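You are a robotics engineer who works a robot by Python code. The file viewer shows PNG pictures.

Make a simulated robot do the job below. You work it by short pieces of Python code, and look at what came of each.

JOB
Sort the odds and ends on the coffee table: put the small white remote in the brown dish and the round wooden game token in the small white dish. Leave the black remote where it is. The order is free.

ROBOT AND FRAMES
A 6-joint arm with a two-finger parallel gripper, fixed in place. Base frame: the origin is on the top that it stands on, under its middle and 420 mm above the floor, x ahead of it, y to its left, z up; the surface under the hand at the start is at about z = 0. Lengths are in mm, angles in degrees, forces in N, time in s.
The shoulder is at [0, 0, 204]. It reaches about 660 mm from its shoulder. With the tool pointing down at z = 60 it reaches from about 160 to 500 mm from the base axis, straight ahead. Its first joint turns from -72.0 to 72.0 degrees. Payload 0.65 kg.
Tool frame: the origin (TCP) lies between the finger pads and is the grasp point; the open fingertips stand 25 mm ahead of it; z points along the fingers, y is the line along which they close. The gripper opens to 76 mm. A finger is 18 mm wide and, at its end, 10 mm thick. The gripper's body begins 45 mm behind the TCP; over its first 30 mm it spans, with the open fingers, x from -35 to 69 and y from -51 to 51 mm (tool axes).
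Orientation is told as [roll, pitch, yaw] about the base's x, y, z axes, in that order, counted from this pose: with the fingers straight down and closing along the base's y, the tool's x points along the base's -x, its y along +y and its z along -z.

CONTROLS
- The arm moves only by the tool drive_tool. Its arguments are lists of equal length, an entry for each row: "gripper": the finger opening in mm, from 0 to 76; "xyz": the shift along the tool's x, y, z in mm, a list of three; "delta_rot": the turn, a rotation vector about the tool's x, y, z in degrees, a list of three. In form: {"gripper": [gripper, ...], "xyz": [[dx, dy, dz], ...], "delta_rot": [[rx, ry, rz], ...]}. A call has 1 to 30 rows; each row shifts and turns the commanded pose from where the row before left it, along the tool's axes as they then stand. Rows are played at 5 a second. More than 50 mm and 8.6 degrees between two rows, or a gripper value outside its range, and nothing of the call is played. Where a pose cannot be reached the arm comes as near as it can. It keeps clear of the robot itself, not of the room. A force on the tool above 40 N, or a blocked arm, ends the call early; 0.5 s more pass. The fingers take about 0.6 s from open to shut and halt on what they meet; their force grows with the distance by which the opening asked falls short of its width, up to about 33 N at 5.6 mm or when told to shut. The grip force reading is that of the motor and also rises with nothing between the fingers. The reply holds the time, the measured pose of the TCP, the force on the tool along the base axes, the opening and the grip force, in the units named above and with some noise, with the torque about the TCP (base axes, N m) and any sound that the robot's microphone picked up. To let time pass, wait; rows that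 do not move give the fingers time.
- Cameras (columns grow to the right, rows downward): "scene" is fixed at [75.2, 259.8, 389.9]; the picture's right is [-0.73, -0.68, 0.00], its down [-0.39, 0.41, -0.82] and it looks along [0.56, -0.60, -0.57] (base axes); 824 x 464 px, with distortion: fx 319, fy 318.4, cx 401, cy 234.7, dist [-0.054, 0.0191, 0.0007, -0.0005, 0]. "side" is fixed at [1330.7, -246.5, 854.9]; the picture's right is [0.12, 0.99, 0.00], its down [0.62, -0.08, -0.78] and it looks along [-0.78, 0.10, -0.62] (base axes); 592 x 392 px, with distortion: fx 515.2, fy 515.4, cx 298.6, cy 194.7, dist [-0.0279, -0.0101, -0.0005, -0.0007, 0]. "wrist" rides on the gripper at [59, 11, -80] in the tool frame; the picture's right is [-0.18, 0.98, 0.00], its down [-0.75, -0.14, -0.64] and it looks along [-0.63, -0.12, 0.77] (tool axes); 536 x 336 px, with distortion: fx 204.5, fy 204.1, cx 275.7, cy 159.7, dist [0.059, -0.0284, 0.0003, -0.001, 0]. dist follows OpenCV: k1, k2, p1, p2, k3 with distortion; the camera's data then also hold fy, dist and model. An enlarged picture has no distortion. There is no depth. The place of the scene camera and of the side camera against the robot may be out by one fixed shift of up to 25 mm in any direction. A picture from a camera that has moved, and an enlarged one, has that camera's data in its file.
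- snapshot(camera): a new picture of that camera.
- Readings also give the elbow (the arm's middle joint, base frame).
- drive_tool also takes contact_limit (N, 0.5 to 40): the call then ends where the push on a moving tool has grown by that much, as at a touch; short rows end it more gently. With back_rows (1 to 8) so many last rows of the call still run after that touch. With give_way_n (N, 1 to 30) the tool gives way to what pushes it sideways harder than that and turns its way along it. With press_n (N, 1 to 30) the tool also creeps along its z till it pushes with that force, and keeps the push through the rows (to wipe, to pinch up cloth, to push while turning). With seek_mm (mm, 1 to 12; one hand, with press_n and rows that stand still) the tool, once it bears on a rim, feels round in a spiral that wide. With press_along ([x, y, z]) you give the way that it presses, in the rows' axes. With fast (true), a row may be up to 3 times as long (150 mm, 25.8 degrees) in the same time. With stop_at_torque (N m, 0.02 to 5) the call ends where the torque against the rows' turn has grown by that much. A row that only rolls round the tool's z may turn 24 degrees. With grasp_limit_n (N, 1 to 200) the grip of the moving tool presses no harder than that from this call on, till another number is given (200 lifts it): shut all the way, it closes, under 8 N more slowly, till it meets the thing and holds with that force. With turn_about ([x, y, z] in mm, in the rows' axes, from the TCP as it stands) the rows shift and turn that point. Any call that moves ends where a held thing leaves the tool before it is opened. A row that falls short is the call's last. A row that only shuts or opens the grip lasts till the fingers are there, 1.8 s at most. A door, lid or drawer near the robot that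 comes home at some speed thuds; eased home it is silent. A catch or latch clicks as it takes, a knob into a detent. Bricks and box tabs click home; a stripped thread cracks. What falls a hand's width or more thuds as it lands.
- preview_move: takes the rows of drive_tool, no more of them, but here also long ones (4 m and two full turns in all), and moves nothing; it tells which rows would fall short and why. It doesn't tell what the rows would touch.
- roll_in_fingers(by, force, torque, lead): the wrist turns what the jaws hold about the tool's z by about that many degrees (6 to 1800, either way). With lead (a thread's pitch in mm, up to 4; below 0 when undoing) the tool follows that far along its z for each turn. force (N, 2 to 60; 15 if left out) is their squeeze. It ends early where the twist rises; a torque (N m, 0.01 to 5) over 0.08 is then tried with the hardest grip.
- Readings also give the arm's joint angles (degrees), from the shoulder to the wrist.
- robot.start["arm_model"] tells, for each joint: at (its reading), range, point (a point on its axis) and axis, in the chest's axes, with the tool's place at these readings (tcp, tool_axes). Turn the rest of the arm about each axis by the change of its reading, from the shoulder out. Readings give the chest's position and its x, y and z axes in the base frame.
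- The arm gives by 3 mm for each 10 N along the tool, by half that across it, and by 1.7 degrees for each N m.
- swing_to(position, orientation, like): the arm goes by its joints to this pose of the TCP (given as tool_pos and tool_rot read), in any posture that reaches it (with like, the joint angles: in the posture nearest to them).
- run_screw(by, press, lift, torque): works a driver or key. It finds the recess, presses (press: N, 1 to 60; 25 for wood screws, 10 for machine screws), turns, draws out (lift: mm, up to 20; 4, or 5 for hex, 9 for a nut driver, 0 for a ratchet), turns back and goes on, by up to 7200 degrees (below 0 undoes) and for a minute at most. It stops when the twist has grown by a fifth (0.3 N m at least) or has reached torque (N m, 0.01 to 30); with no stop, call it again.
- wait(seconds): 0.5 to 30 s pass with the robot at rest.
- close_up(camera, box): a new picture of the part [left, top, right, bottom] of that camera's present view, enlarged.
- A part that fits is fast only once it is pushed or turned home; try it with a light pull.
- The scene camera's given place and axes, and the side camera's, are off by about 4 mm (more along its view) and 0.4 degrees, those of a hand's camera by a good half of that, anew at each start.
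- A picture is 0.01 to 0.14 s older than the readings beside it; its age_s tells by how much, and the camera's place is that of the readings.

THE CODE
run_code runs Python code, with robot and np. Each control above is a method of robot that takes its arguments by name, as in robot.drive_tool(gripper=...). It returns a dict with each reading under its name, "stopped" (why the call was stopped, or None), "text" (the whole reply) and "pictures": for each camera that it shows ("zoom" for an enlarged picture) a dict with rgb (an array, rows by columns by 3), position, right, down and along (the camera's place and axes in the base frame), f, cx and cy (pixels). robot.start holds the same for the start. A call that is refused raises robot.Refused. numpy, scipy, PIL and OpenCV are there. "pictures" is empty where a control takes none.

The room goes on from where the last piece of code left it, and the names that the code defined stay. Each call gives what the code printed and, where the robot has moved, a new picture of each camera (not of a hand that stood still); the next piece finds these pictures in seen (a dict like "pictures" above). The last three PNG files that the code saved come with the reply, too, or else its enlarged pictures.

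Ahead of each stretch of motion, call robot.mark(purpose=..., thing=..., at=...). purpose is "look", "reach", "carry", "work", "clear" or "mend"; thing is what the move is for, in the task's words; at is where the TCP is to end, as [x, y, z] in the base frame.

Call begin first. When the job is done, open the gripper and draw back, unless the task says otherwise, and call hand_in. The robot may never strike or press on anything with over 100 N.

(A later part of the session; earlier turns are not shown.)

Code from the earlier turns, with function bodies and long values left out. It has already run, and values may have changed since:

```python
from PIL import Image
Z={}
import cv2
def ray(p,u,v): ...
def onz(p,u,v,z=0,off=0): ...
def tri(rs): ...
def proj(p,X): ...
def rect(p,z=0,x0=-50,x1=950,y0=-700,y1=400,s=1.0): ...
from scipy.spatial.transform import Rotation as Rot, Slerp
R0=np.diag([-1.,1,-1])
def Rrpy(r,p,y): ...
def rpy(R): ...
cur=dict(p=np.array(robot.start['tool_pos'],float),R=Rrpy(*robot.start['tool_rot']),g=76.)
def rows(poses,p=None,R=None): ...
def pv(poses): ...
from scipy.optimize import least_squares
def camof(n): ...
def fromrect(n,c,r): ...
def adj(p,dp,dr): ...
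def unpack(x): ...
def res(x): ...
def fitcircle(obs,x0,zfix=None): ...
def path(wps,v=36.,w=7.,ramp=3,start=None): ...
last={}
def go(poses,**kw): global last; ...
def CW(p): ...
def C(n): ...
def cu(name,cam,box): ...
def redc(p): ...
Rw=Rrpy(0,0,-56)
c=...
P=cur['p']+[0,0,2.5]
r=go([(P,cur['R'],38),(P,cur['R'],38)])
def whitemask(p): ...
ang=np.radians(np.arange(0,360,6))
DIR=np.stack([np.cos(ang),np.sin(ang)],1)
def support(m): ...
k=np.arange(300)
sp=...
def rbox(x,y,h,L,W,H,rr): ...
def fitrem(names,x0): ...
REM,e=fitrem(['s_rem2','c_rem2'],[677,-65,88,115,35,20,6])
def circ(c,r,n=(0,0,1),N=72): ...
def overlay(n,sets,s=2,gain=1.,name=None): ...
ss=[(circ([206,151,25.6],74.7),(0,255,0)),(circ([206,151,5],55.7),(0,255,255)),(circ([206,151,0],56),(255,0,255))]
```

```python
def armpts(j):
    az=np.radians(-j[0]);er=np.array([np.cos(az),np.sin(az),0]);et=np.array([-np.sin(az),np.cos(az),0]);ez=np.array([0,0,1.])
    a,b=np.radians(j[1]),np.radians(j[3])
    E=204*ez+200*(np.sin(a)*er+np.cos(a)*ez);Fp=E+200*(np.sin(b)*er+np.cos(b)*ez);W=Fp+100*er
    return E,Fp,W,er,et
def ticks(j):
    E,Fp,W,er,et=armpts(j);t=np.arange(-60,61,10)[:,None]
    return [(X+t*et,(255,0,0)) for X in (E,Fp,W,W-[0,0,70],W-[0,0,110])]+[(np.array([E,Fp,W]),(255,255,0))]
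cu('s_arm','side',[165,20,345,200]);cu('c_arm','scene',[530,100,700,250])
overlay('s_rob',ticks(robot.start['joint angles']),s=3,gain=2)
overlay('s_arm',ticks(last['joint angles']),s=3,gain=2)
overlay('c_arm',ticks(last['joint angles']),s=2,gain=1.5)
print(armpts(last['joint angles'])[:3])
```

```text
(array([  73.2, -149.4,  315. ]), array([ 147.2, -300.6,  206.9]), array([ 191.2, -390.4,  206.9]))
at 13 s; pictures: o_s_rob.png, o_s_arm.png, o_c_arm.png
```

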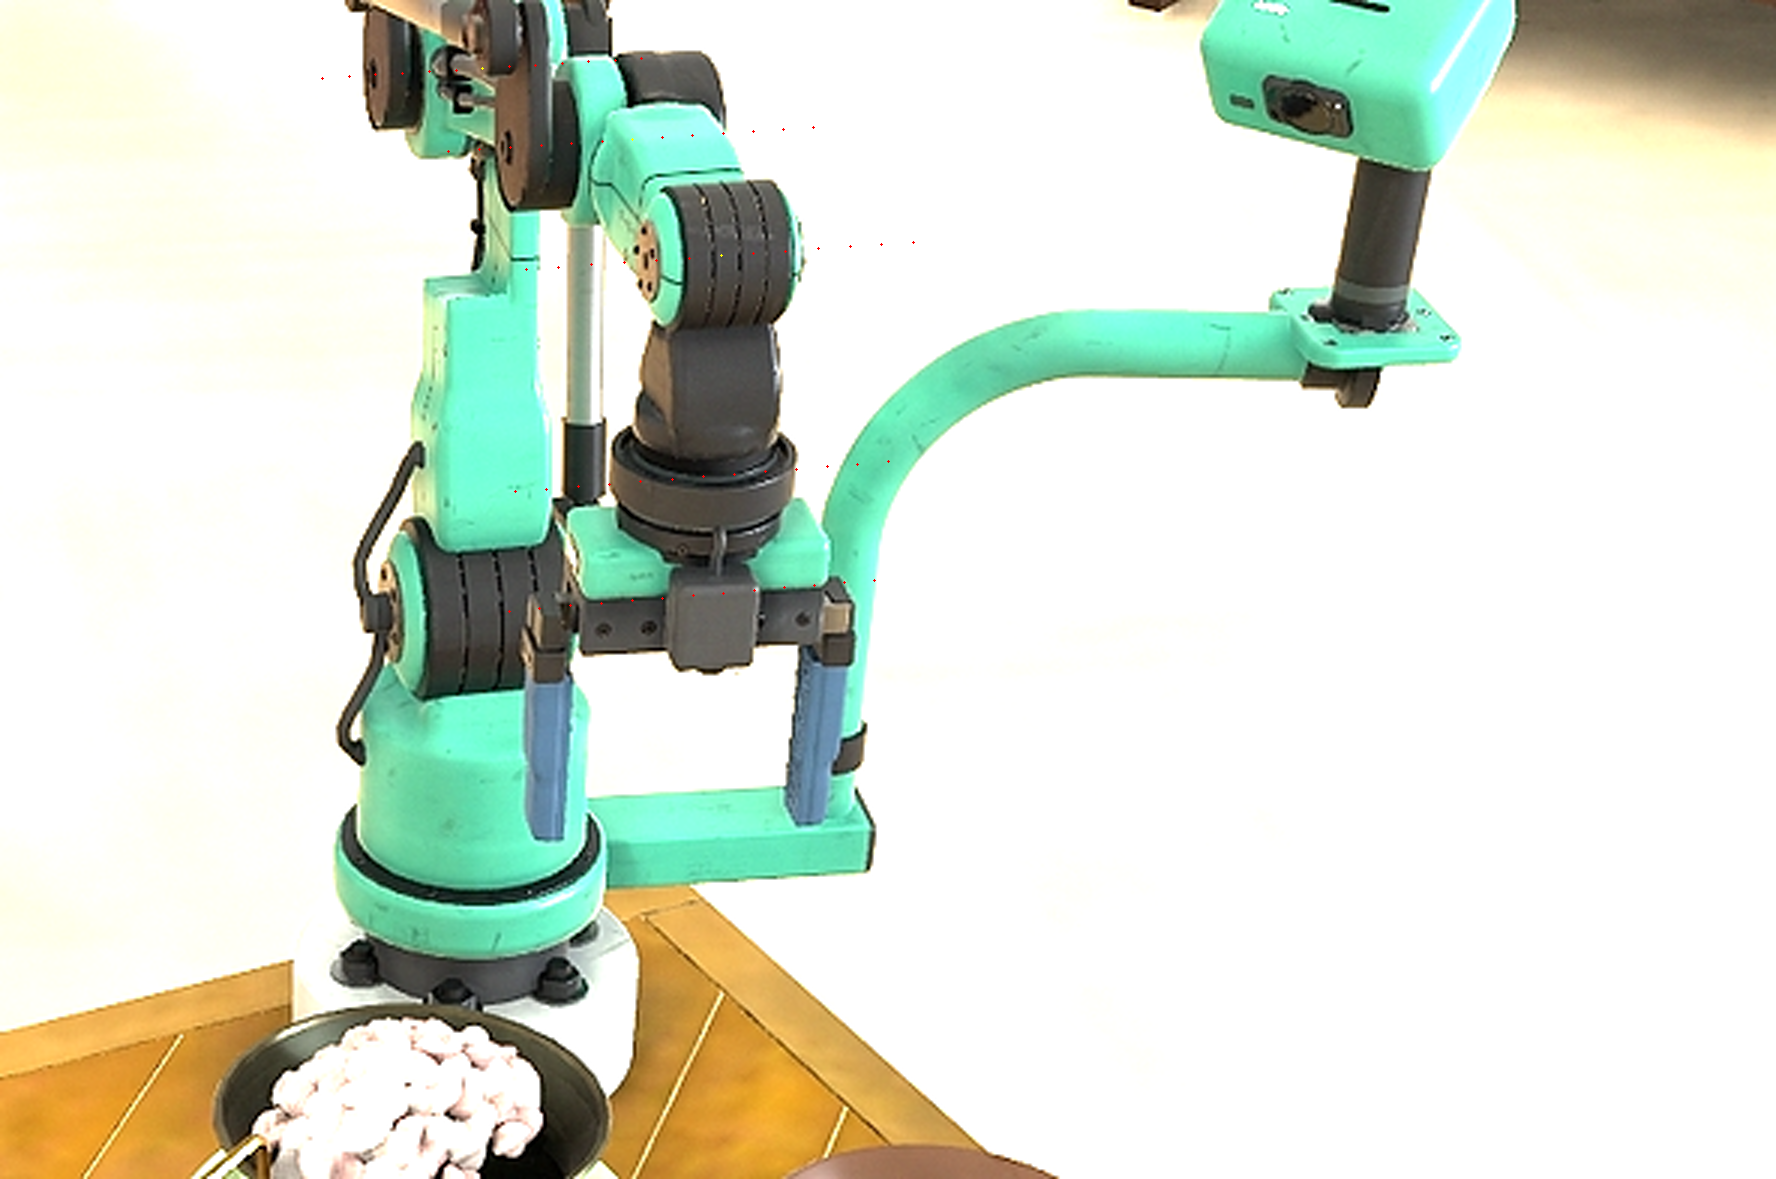

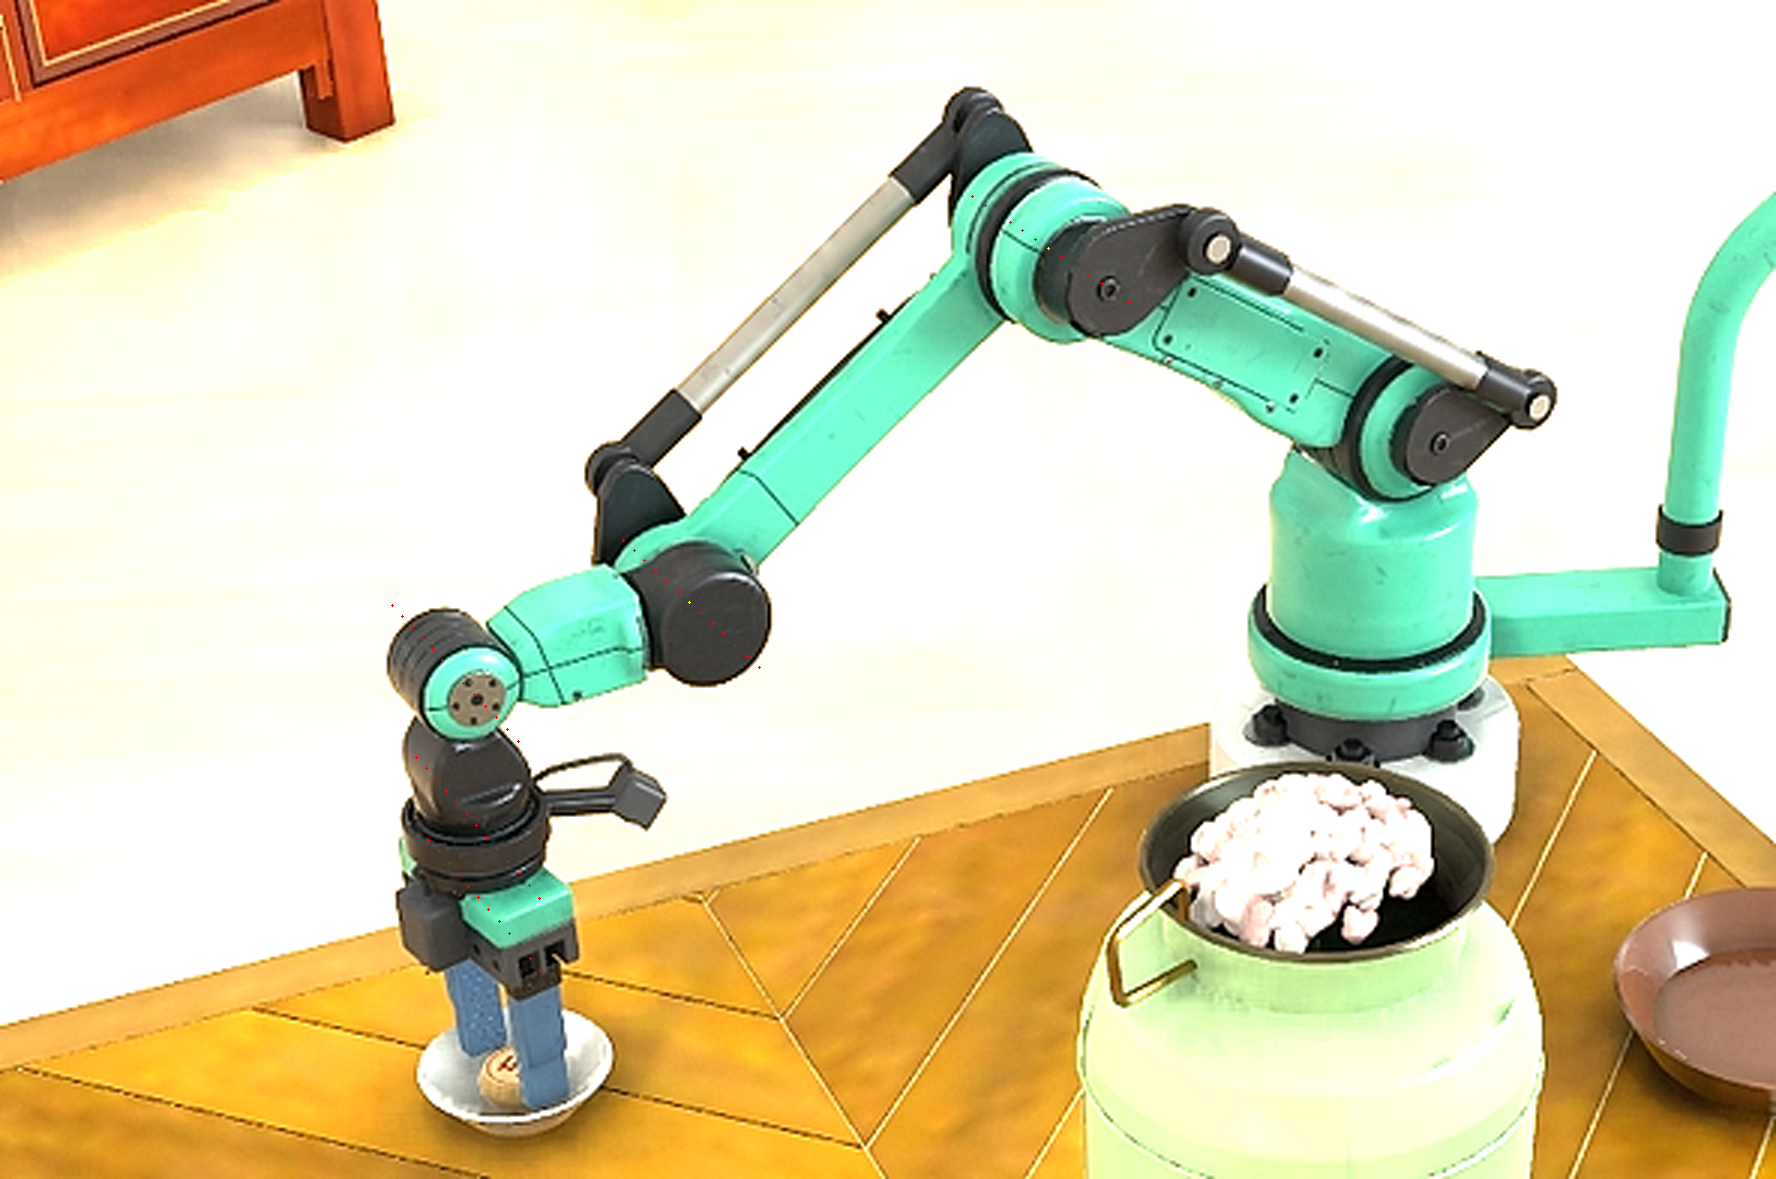

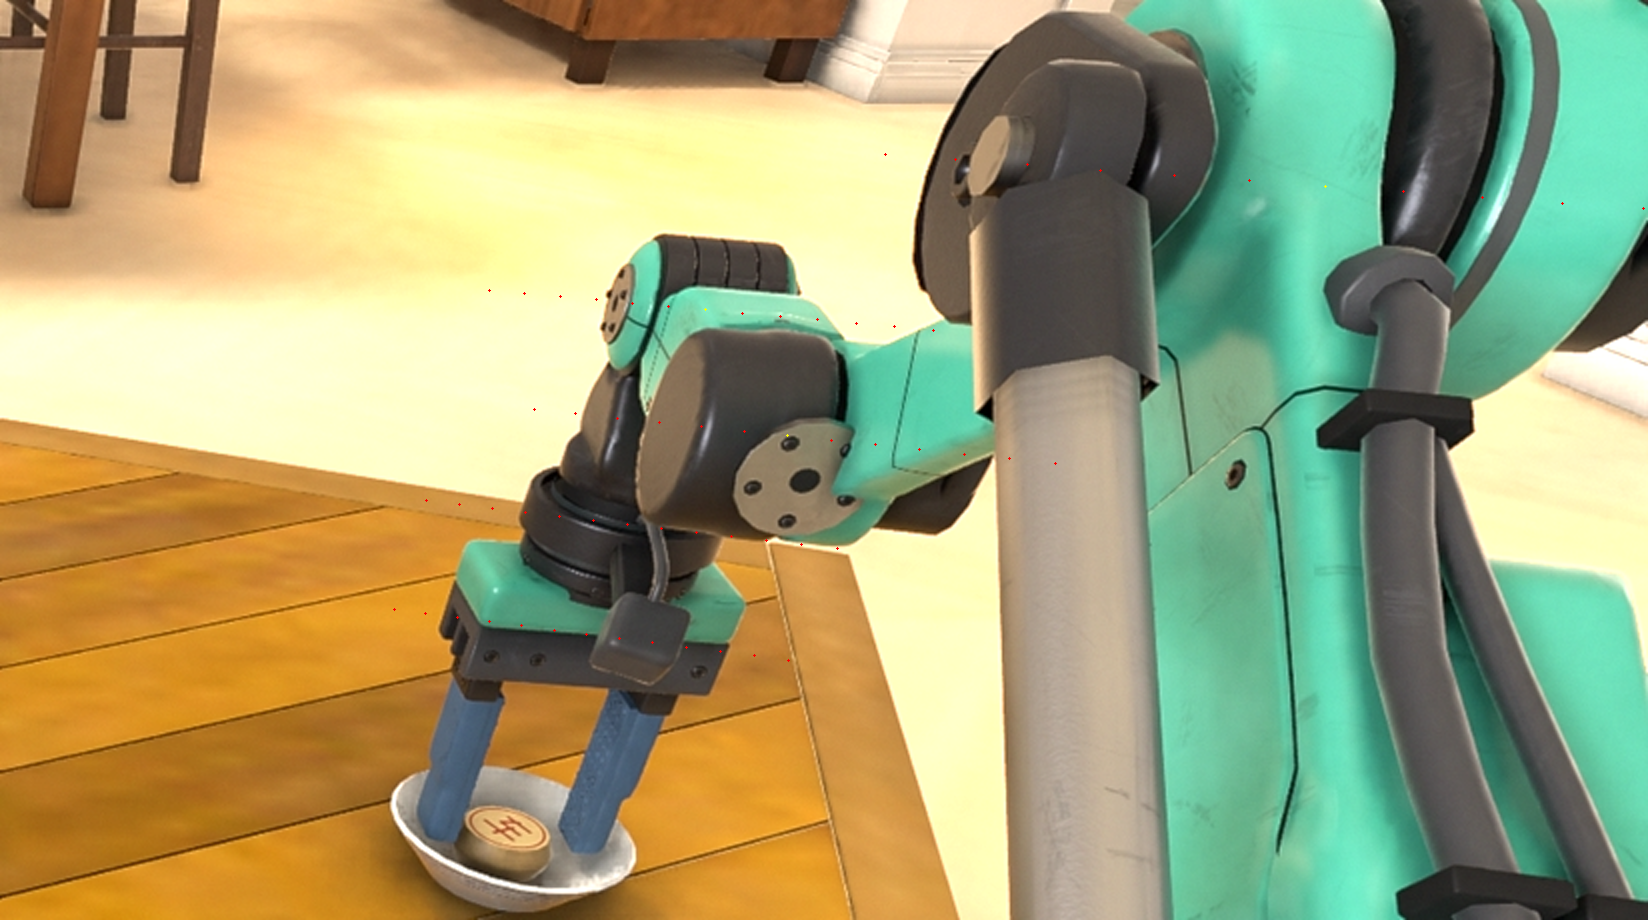

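```python
ez=np.array([0,0,1.])
def hd(a): return np.array([np.cos(np.radians(a)),np.sin(np.radians(a)),0])
def ik(P,R):
    W=np.array(P)-166*R[:,2];az=np.degrees(np.arctan2(W[1],W[0]));r=np.hypot(W[0],W[1])-100;dz=W[2]-204
    D=np.hypot(r,dz);h=np.degrees(np.arccos(min(D/400,1)));m=np.degrees(np.arctan2(r,dz))
    M=Rot.from_euler('z',-az,degrees=True).as_matrix()@R;z=M[:,2]
    j6=np.degrees(np.arccos(z[0]));j5=np.degrees(np.arctan2(z[1],-z[2]))
    B=Rot.from_euler('XY',[j5,j6-90],degrees=True).as_matrix()@R0
    T=B.T@M;j7=np.degrees(np.arctan2(T[1,0],T[0,0]))
    return np.array([-az,m-h,0,m+h,j5,j6,j7]),D
print(ik(last['tool_pos'],Rrpy(*last['tool_rot'])),last['joint angles'])
def rmax(zw,j2=83.):
    c=(zw-204-200*np.cos(np.radians(j2)))/200
    if zw>190: return 100+np.sqrt(394.5**2-(zw-204)**2)
    return 100+200*np.sin(np.radians(j2))+200*np.sqrt(1-c*c)
VP=np.array([(81,0),(81,165),(74,183),(62,196),(62,234),(50,262),(0,265)],float)
VP=np.concatenate([np.linspace(VP[i],VP[i+1],40) for i in range(len(VP)-1)])
def dvase(X):
    X=np.atleast_2d(X);q=np.stack([np.hypot(X[:,0]-393,X[:,1]+87),X[:,2]],1)
    d=np.linalg.norm(q[:,None]-VP[None],axis=2).min(1)
    ins=(q[:,1]<265)&(q[:,0]<np.interp(q[:,1],VP[:,1],VP[:,0]))
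    return np.where(ins,-d,d)
def spheres(P,R,g=10):
    j,_=ik(P,R);E,Fp,W,er,et=armpts(j);S=[]
    for t in np.linspace(0,1,9):
        X=E+(Fp-E)*t;S+=[(X-15*et,20),(X-48*et+52*ez,12),(Fp+(W-Fp)*t,30)]
    for a in np.radians(np.arange(0,360,45)): S.append((Fp-40*et+22*(np.cos(a)*er+np.sin(a)*ez),4))
    S+=[(Fp-40*et+35*ez,5),(W,35)]
    for q,rr in [((0,0,-125),30),((0,0,-95),32),((62,11,-85),20),((-25,0,-62),20)]+[((0,y,-62),24) for y in(-32,0,32)]+[((0,s*(g/2+5),z),10) for s in(-1,1) for z in(-30,-10,15)]:
        S.append((P+R@np.array(q,float),rr))
    return np.array([s[0] for s in S]),np.array([s[1] for s in S])
def armclear(P,R,g=10):
    X,rr=spheres(np.array(P,float),R,g);return (dvase(X)-rr).min()
DP=np.concatenate([circ([0,0,z],r,N=90) for r,z in [(74.5,25),(72,26.3),(68,21),(64,16),(60,11),(56.3,6),(45,6),(58,0),(66,12)]])
def Rgrip(psi,th):
    t=np.radians(th);z=np.cos(t)*hd(psi)-np.sin(t)*ez;y=np.sin(t)*hd(psi)+np.cos(t)*ez
    return np.array([np.cross(y,z),y,z]).T
DC=np.array([206.5,151.2,0]);PSI=116;AL=54
Rg=Rgrip(PSI,AL);Pg=DC-72.8*hd(PSI)+25*ez-(25-17.5)*Rg[:,2]
print('grip',Pg,rpy(Rg),ik(Pg,Rg),armclear(Pg,Rg))
def sag(T,deg):
    c=np.array([0,0,16.]);return (T-c)@Rot.from_euler('x',-deg,degrees=True).as_matrix().T+c
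DT0=(DP-Pg)@Rg
def dbox(X,rem,rr=3.):
    q=(X-[rem[0],rem[1],10.5])@Rot.from_euler('z',rem[2],degrees=True).as_matrix();d=np.abs(q)-(np.array([57.5,18,10.5])-rr)
    return np.linalg.norm(np.maximum(d,0),axis=1)+np.minimum(d.max(1),0)-rr
def hoepose(x):
    az,zw,h,p,ro=x;W=rmax(zw)*hd(az)+zw*ez
    R=Rgrip(h+180,180-p)@Rot.from_euler('z',ro,degrees=True).as_matrix();return W+166*R[:,2],R
from scipy.optimize import minimize
def rightcontact(X,zc=18):
    rim=X[90:180];a=rim;b=np.roll(rim,-1,0);m=(a[:,2]-zc)*(b[:,2]-zc)<0
    if not m.any(): return rim[[rim[:,2].argmin()]*2]
    Q=a[m]+(b[m]-a[m])*((zc-a[m,2])/(b[m,2]-a[m,2]))[:,None];return Q[np.argsort(Q[:,1])]
def opthoe(DT,rem,marg=4,vc=12,zmin=5):
    def XX(x): P,R=hoepose(x);return DT@R.T+P
    nrm=hd(rem[2]-90)
    cons=[{'type':'ineq','fun':lambda x:np.r_[XX(x)[:,2].min()-zmin,zmin+2-XX(x)[:,2].min(),dbox(XX(x),rem).min()-marg,armclear(*hoepose(x))-vc,(rightcontact(XX(x),21)-[rem[0],rem[1],0])@nrm-18-marg]}]
    s=minimize(lambda x:rightcontact(XX(x))[0,1],[8,140,-22,5,-20],constraints=cons,method='SLSQP',options=dict(eps=1e-2,maxiter=200))
    P,R=hoepose(s.x);X=XX(s.x)
    print(s.success,s.x,P,rpy(R),ik(P,R),'contacts',rightcontact(X),'low',X[X[:,2].argmin()],cons[0]['fun'](s.x))
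    return P,R
for sg in(0,3,6):
    DT=sag(DT0,sg);print(sg,np.linalg.norm(DT-[0,0,-166],axis=1).max());P,R=opthoe(DT,REM)
```

```text
(array([ 63.9,  56.2,   0. , 122.7,   0.1,  90.1,  -8.1]), np.float64(334.46203502892695)) [63.9, 56.3, 0.0, 122.7, 0.1, 90.2, -8.1]
grip [240.3  81.8  31.1] [36.  0. 26.] (array([  1.2,  39.8,   0. , 164. ,  32.9, 105.6, -22.6]), np.float64(187.21022268883976)) 20.574970690421196
0 384.2291235141792
True [  7.4 150.2  -0.9  -3.3  17.5] [644.3  59.4 159.8] [-93.5 -17.5  90.1] (array([  -7.4,   83. ,    0. ,  113. , -111.7,    9. ,   39. ]), np.float64(386.36662600249093)) contacts [[ 691.8 -225.1   18. ]
 [ 712.7 -140.1   18. ]] low [ 713.  -187.2    5. ] [ 0.   2.  16.1  0.   0.  17. ]
3 382.9977959768098
True [  7.4 150.2  -1.8  -7.   20.6] [643.3  56.8 170.4] [-97.5 -20.5  90.8] (array([  -7.4,   83. ,    0. ,  113. , -127.4,   11.6,   57.5]), np.float64(386.356399339443)) contacts [[ 692.1 -223.4   18. ]
 [ 716.  -139.    18. ]] low [ 714.6 -186.3    5. ] [ 0.   2.  18.9  0.   0.  20.4]
6 381.73360964395016
True [  7.4 150.9  -2.2  -8.4  21.6] [643.   55.8 175. ] [-99.  -21.3  91.1] (array([  -7.4,   83. ,    0. ,  112.8, -131.5,   12.7,   62.4]), np.float64(386.5451046462671)) contacts [[ 692.  -221.7   18. ]
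 [ 714.9 -138.2   18. ]] low [ 713.7 -184.1    5. ] [ 0.   2.  18.2  0.   0.  19.3]
at 13 s; pictures: none, as the robot has not moved
```

```python
DT0=(DP+DC-Pg)@Rg
for sg in(0,3,6):
    DT=sag(DT0,sg);print(sg,np.linalg.norm(DT-[0,0,-166],axis=1).max());P,R=opthoe(DT,REM)
print(pv([([240,0,280],Rrpy(0,0,0),12),(Pg,Rg,12),([400,130,200],Rgrip(130,110),12),(P+[0,30,40],R,12),(P,R,12)]))
for zw in (130,150,170,190):
  for j2 in (83,83.8,85):
    W=rmax(zw,j2)*hd(8)+zw*ez
    print(zw,j2,rmax(zw,j2).round(1),pv([([400,130,200],Rgrip(130,110),12),(W+166*R[:,2],R,12)]))
```

```text
0 286.08169141412026
False [  7.4 150.2 -15.3   5.8 -17.6] [637.9  18.5 133.4] [-83.9  17.5  76.5] (array([ -7.4,  83. ,   0. , 113. , -75.3,  23.4, -31.1]), np.float64(386.3563166700464)) contacts [[701.5 -49.8  18. ]
 [706.4  25.5  18. ]] low [711.4 -12.2   7. ] [ 2.  -0.   0.7 -0.  -0.  -0. ]
3 282.403739146379
False [  7.4 150.2 -12.3   4.9 -14.2] [640.2  27.  136. ] [-84.9  14.1  79. ] (array([ -7.4,  83. ,   0. , 113. , -75.7,  20.2, -27.7]), np.float64(386.35626385795655)) contacts [[702.4 -35.5  18. ]
 [707.1  39.2  18. ]] low [711.8   1.9   7. ] [ 2.  -0.   0.7 -0.   0.   0. ]
6 279.0845820259365
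False [  7.4 150.2  -8.    4.   -7.9] [642.5  39.  138.6] [-86.    7.9  82.5] (array([ -7.4,  83. ,   0. , 113. , -75.3,  15.9, -22.1]), np.float64(386.35598412120237)) contacts [[703.7 -13.6  18. ]
 [708.4  60.4  18. ]] low [712.7  22.3   7. ] [ 2.  -0.   0.6 -0.   0.  -0. ]
every row is in reach
130 83 472.6 every row is in reach
130 83.8 474.5 would fall short: row 2 (row 2: joint 2 at its end (1 is at the shoulder); short by 3.0 mm and 1.0 degrees; no clear posture reaches the last pose from here)
130 85 477.1 would fall short: row 2 (row 2: joint 2 at its end (1 is at the shoulder); short by 5.0 mm and 1.0 degrees; no clear posture reaches the last pose from here)
150 83 482.5 every row is in reach
150 83.8 484.0 would fall short: row 2 (row 2: joint 2 at its end (1 is at the shoulder); short by 3.0 mm and 1.0 degrees; no clear posture reaches the last pose from here)
150 85 486.0 would fall short: row 2 (row 2: joint 2 at its end (1 is at the shoulder); short by 5.0 mm and 1.0 degrees; no clear posture reaches the last pose from here)
170 83 489.8 every row is in reach
170 83.8 490.9 would fall short: row 2 (row 2: joint 2 at its end (1 is at the shoulder); short by 3.0 mm and 1.0 degrees; no clear posture reaches the last pose from here)
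170 85 492.5 would fall short: row 2 (row 2: joint 2 at its end (1 is at the shoulder); short by 5.0 mm and 1.0 degrees; no clear posture reaches the last pose from here)
190 83 494.8 every row is in reach
190 83.8 495.6 would fall short: row 2 (row 2: joint 2 at its end (1 is at the shoulder); short by 3.0 mm and 1.0 degrees; no clear posture reaches the last pose from here)
190 85 496.8 would fall short: row 2 (row 2: joint 2 at its end (1 is at the shoulder); short by 4.0 mm and 1.0 degrees; no clear posture reaches the last pose from here)
at 13 s; pictures: scene, wrist, side
```

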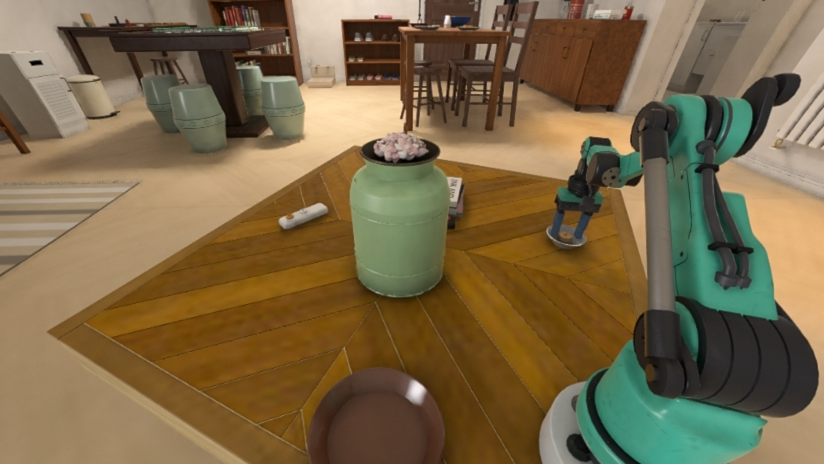

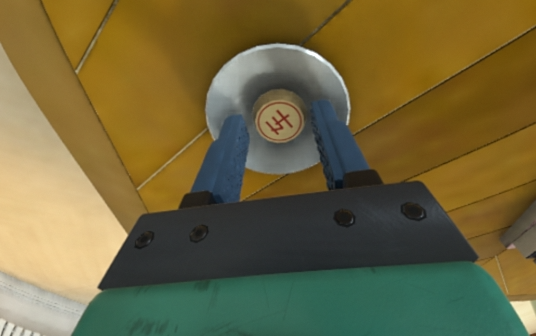

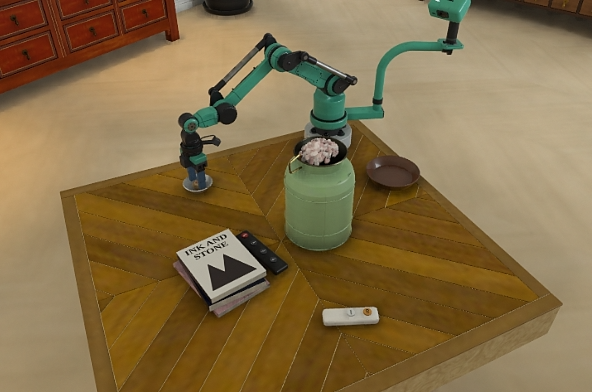

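```python
def check(ps,DT=None,verbose=False):
    o=[]
    for P,R,g in ps:
        j,D=ik(P,R);row=[*P,*j[[0,1,3,4,5,6]],armclear(P,R,g)]
        if DT is not None:
            X=DT@R.T+P;row+=[dvase(X[::3]).min(),X[:,2].min(),dbox(X,REM).min()]
        o.append(row)
    o=np.array(o);np.set_printoptions(linewidth=170)
    print(len(ps),'rows: xyz j1 j2 j4 j5 j6 j7 armvase dishvase dishz dishrem')
    print(o if verbose else np.array([o.min(0),o.max(0)]))
cur['p']=np.array([191.9,-389.4,40.6]);cur['R']=Rw
Ppre=Pg-32*Rg[:,2]
ps=path([([190,-383,85],Rw,38),([195,-250,175],Rrpy(3,0,-40),26),([228,-70,175],Rrpy(14,0,-8),14),(Pg-80*Rg[:,2]+[-12,0,10],Rrpy(32,0,21),13),(Ppre,Rg,13)],v=38)
check(ps,verbose=True);print(pv(ps))
```

```text
20 rows: xyz j1 j2 j4 j5 j6 j7 armvase dishvase dishz dishrem
[[ 191.5 -389.2   48.1   63.8   54.9  121.7   -0.    90.    -7.8  218.7]
 [ 190.5 -386.8   68.    63.8   51.1  118.6   -0.    90.    -7.7  222.6]
 [ 190.1 -376.9   98.9   63.3   44.3  114.3    0.1   90.    -7.8  219.2]
 [ 190.7 -352.7  127.5   61.8   35.2  111.7    0.4   90.1   -8.6  200.1]
 [ 191.7 -322.6  150.    59.7   26.   109.8    1.    90.2   -9.8  180. ]
 [ 193.1 -289.   166.8   57.1   17.   108.2    1.7   90.4  -11.2  160.8]
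 [ 194.9 -252.4  175.    53.8    8.7  107.7    2.8   90.7  -13.4  141.3]
 [ 198.8 -215.   175.    49.7    1.8  108.5    4.3   91.1  -15.5  121.2]
 [ 205.2 -177.9  175.    44.6   -4.   108.5    6.    91.7  -16.3  103.1]
 [ 212.8 -141.   175.    38.7   -8.4  108.2    7.9   92.2  -16.5   87.7]
 [ 220.6 -105.4  175.    32.4  -11.2  108.1   10.2   93.   -16.6   73.7]
 [ 227.   -75.2  175.    27.1  -12.   108.4   12.8   94.1  -17.4   61.8]
 [ 232.   -50.8  172.9   23.1  -11.   109.9   15.5   95.7  -19.2   56. ]
 [ 237.1  -28.8  165.1   19.5   -7.9  113.9   18.4   97.7  -21.2   53.2]
 [ 242.1   -7.9  152.1   16.2   -2.9  119.8   21.5   99.9  -23.2   46.6]
 [ 246.5   13.   134.    12.9    4.2  127.6   24.6  102.4  -24.8   35.2]
 [ 248.9   36.2  109.5    9.2   13.7  137.4   28.   104.9  -25.7   26.9]
 [ 248.9   53.8   82.2    6.3   23.5  147.1   30.5  106.4  -25.6   23. ]
 [ 248.7   61.9   63.9    5.    30.1  152.9   31.6  107.1  -25.5   13.7]
 [ 248.6   64.9   57.     4.5   32.6  155.    32.1  107.3  -25.5   11.1]]
every row is in reach
at 13 s; pictures: scene, wrist, side
```

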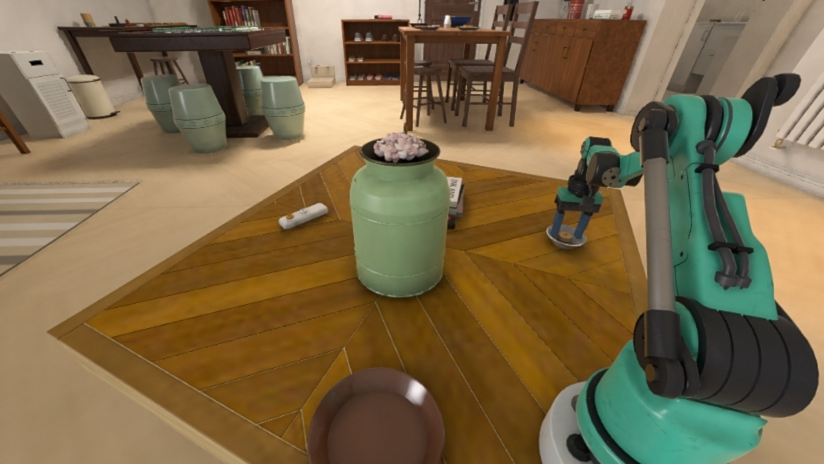

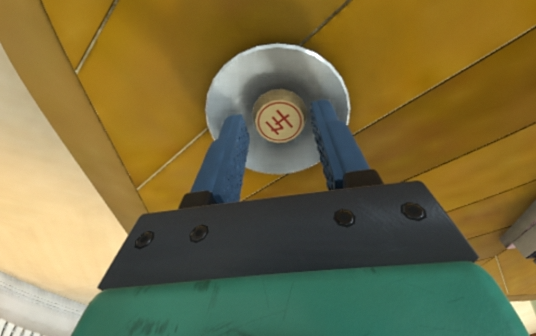

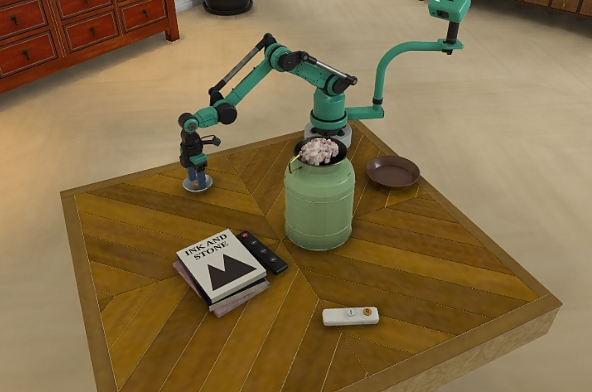

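```python
PSI=114
Rg=Rgrip(PSI,AL);Pg=DC-72.8*hd(PSI)+25*ez-(25-17.5)*Rg[:,2]
print(Pg,ik(Pg,Rg),armclear(Pg,Rg))
Ppre=Pg-26*Rg[:,2]
ps=path([([190,-383,85],Rw,38),([195,-250,170],Rrpy(3,0,-40),26),([224,-70,170],Rrpy(14,0,-8),14),(Pg-75*Rg[:,2]+[-12,0,10],Rrpy(32,0,19),13),(Ppre,Rg,13)],v=38)
check(ps);t=pv(ps+[(Pg,Rg,13)]);print(t)
if t.startswith('every') and min(armclear(*p) for p in ps)>15:
    robot.mark(purpose='reach',thing='brown dish',at=Pg.tolist())
    r=go(ps)
    cu('w_g1','wrist',[190,20,450,180]);cu('c_g1','scene',[330,330,530,464]);cu('s_g1','side',[335,135,425,195]);
```

```text
[237.9  80.7  31.1] (array([  1.7,  39.3,   0. , 165.2,  33.2, 104.8, -21.3]), np.float64(181.8700719912113)) 23.595069336485956
20 rows: xyz j1 j2 j4 j5 j6 j7 armvase dishvase dishz dishrem
[[ 190.1 -389.2   48.     4.5  -12.6  109.2   -0.    90.   -24.2   15.5]
 [ 244.1   66.7  170.    63.8   54.9  157.8   32.6  106.3   -7.7  222.6]]
every row is in reach
clock: 17.2
tool_pos: [243.2, 67.1, 51.6]
tool_rot: [35.8, 0.1, 24.0]
wrist_force: [0.4, 0.0, 0.6]
moment: [0.0, -0.01, 0.02]
width: 13.9
grasp_force: 0.0
joint angles: [4.5, 33.0, 0.0, 158.3, 32.4, 106.3, -23.7]
elbow: [106.1, -7.0, 370.8]
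joints allow a turn about the tool's z of: [190.0, -140.0]
chest position: [-0.5, -0.5, 204.3]
chest axes: [[1.0, 0.0, 0.0], [0.0, 1.0, 0.0], [0.0, 0.0, 1.0]]
cmd [244.1  66.7  52.1] [36.  0. 24.]
at 17 s; pictures: scene, wrist, side, w_g1.png, c_g1.png, s_g1.png
```

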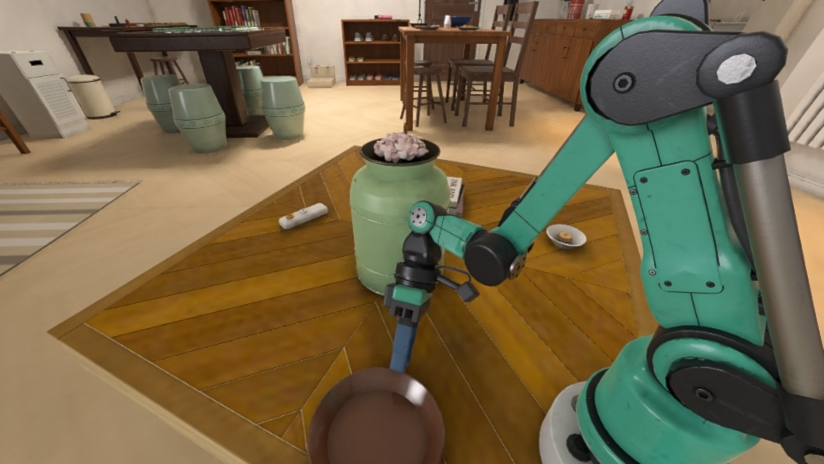

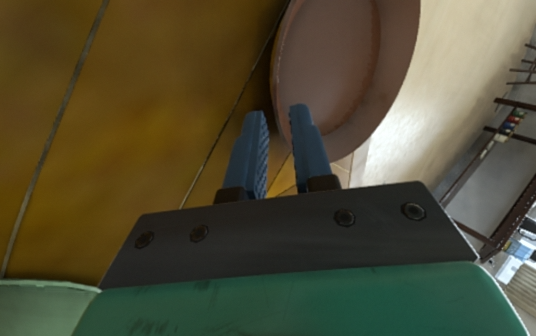

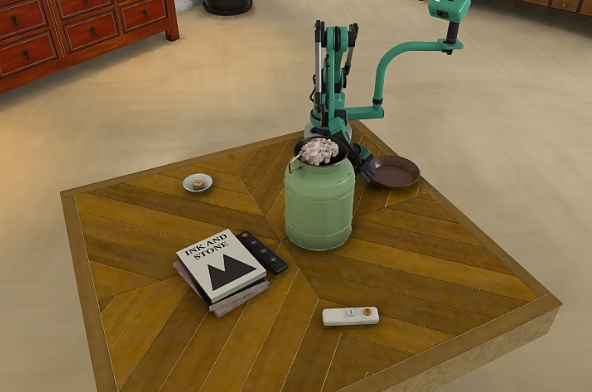

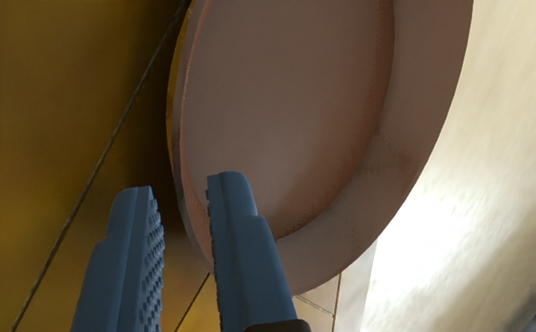

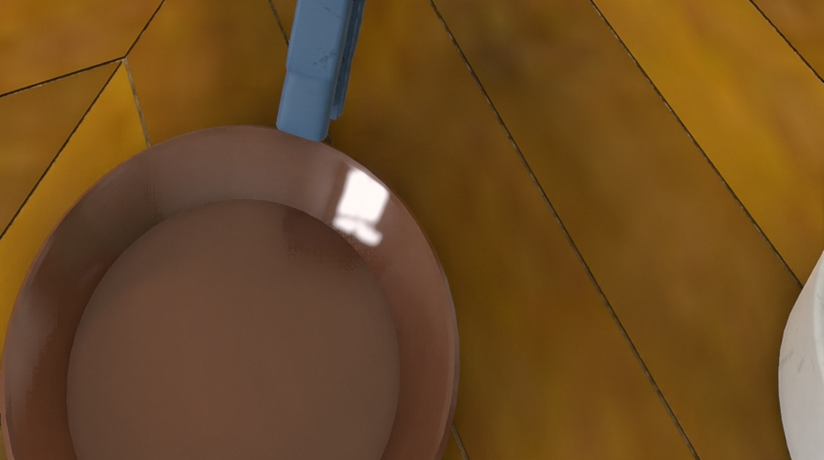

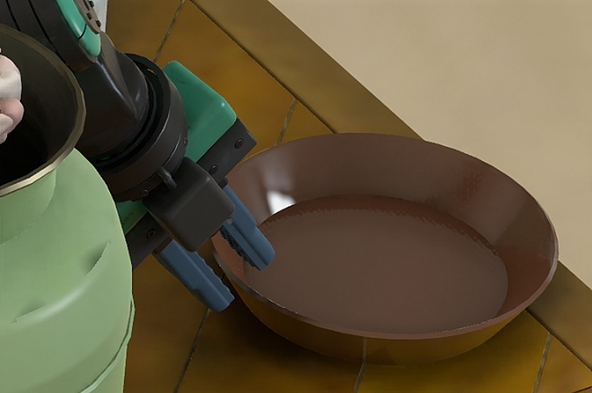

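```python
def meas(): return np.array(last['tool_pos'],float),Rrpy(*last['tool_rot'])
Pm,Rm=meas()
def fing(g):
    o=[]
    for s in(-1,1):
        for x in(-9,9):
            o+=[np.linspace([x,s*g/2,25],[x,s*g/2,-20],30),np.linspace([x,s*g/2,25],[x,s*(g/2+10),25],10)]
    return np.concatenate(o)
ss=[(circ(DC+[0,0,25.3],74.5,N=200),(0,255,0)),(circ(DC+[0,0,6],56.3,N=200),(0,255,255)),(circ(DC,58,N=200),(255,0,255)),(fing(13.9)@Rm.T+Pm,(255,0,0))]
overlay('w_g1',ss,s=3,gain=2);overlay('s_g1',ss,s=2,gain=2);overlay('c_g1',ss,s=2,gain=1.5)
```

```text
at 17 s; pictures: o_w_g1.png, o_s_g1.png, o_c_g1.png
```

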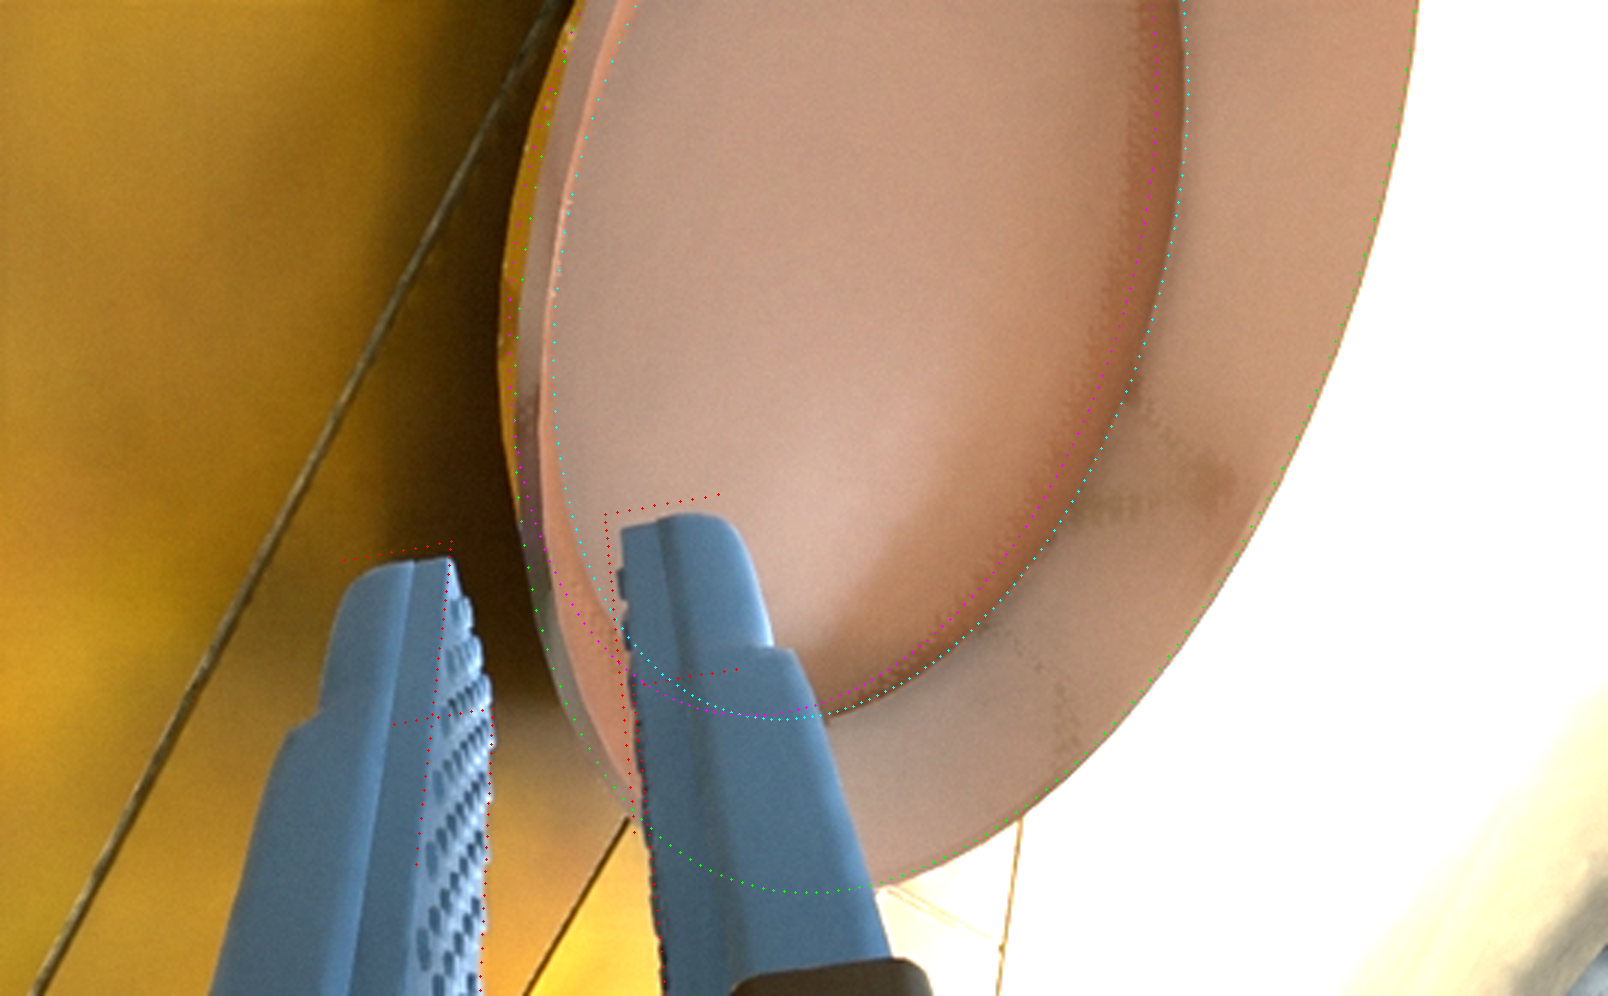

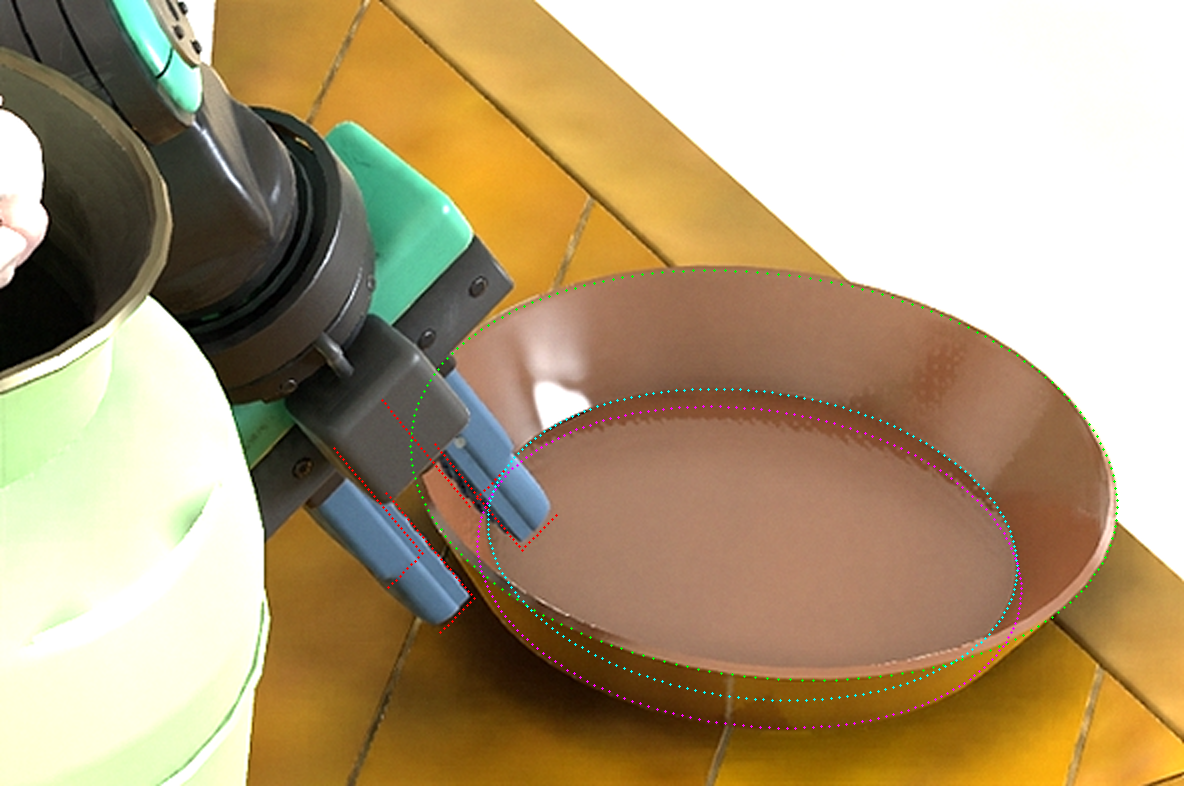

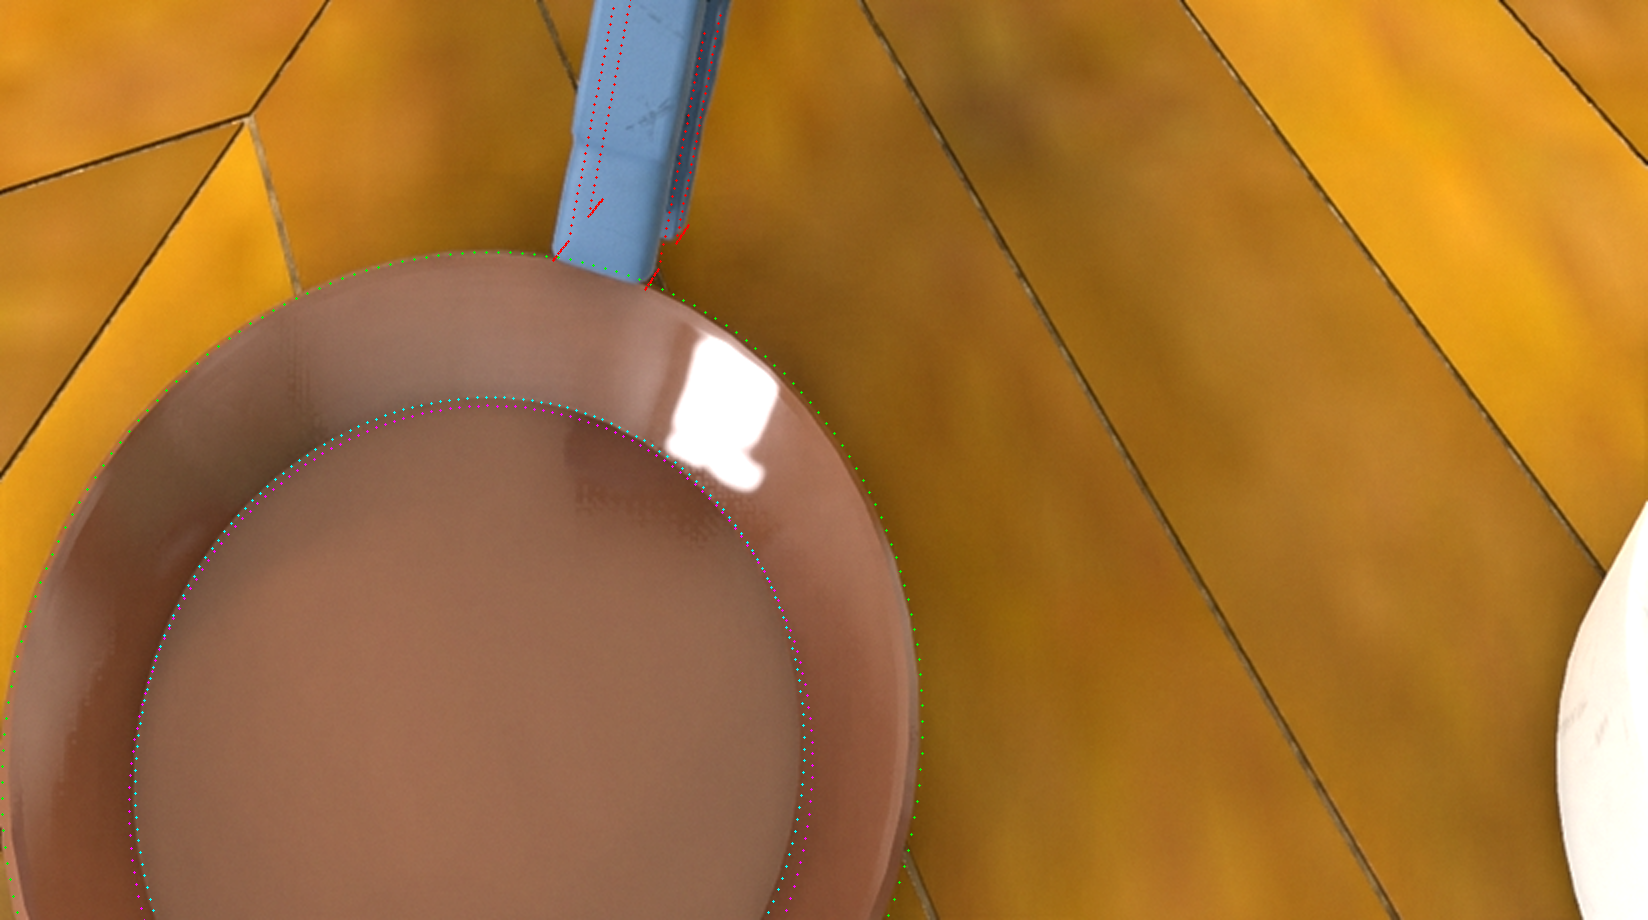

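```python
robot.mark(purpose='reach',thing='brown dish',at=Pg.tolist())
Pg1=Pg+np.array([0.7,-0.4,0.2])
r=go(path([(Pg1,Rg,13)],v=7,ramp=1.5),contact_limit=6)
if not r['stopped']:
    r=go([(Pg1,Rg,0)],grasp_limit_n=200)
cu('w_g2','wrist',[190,20,450,180]);cu('c_g2','scene',[300,330,500,464]);cu('s_g2','side',[335,135,425,195]);
Pm,Rm=meas();GRIP=(Pm,Rm)
overlay('w_g2',ss[:3],s=2,gain=2);overlay('s_g2',ss[:3],s=2,gain=2);overlay('c_g2',ss[:3],s=1,gain=1.5)
```

```text
clock: 18.8
tool_pos: [236.3, 78.7, 30.6]
tool_rot: [35.8, 0.1, 24.0]
wrist_force: [0.5, -0.4, -0.4]
moment: [0.01, -0.02, 0.01]
width: 13.9
grasp_force: 0.0
joint angles: [1.9, 39.2, 0.0, 165.2, 33.0, 104.9, -21.4]
elbow: [125.8, -1.2, 356.0]
joints allow a turn about the tool's z of: [190.0, -150.0]
chest position: [-0.5, -0.5, 204.3]
chest axes: [[1.0, 0.0, 0.0], [0.0, 1.0, 0.0], [0.0, 0.0, 1.0]]
cmd [238.6  80.3  31.3] [36.  0. 24.]
clock: 19.3
tool_pos: [236.4, 78.7, 30.6]
tool_rot: [35.7, 0.2, 24.0]
wrist_force: [1.2, -1.5, 3.2]
mean force: [0.49, -0.43, 1.0]
moment: [-0.12, 0.08, 0.02]
width: 4.9
grasp_force: 32.9
joint angles: [1.9, 39.2, 0.0, 165.1, 32.9, 104.9, -21.3]
elbow: [125.8, -1.2, 356.0]
joints allow a turn about the tool's z of: [190.0, -150.0]
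chest position: [-0.5, -0.5, 204.3]
chest axes: [[1.0, 0.0, 0.0], [0.0, 1.0, 0.0], [0.0, 0.0, 1.0]]
cmd [238.6  80.3  31.3] [36.  0. 24.]
at 19 s; pictures: scene, wrist, side, o_w_g2.png, o_s_g2.png, o_c_g2.png
```

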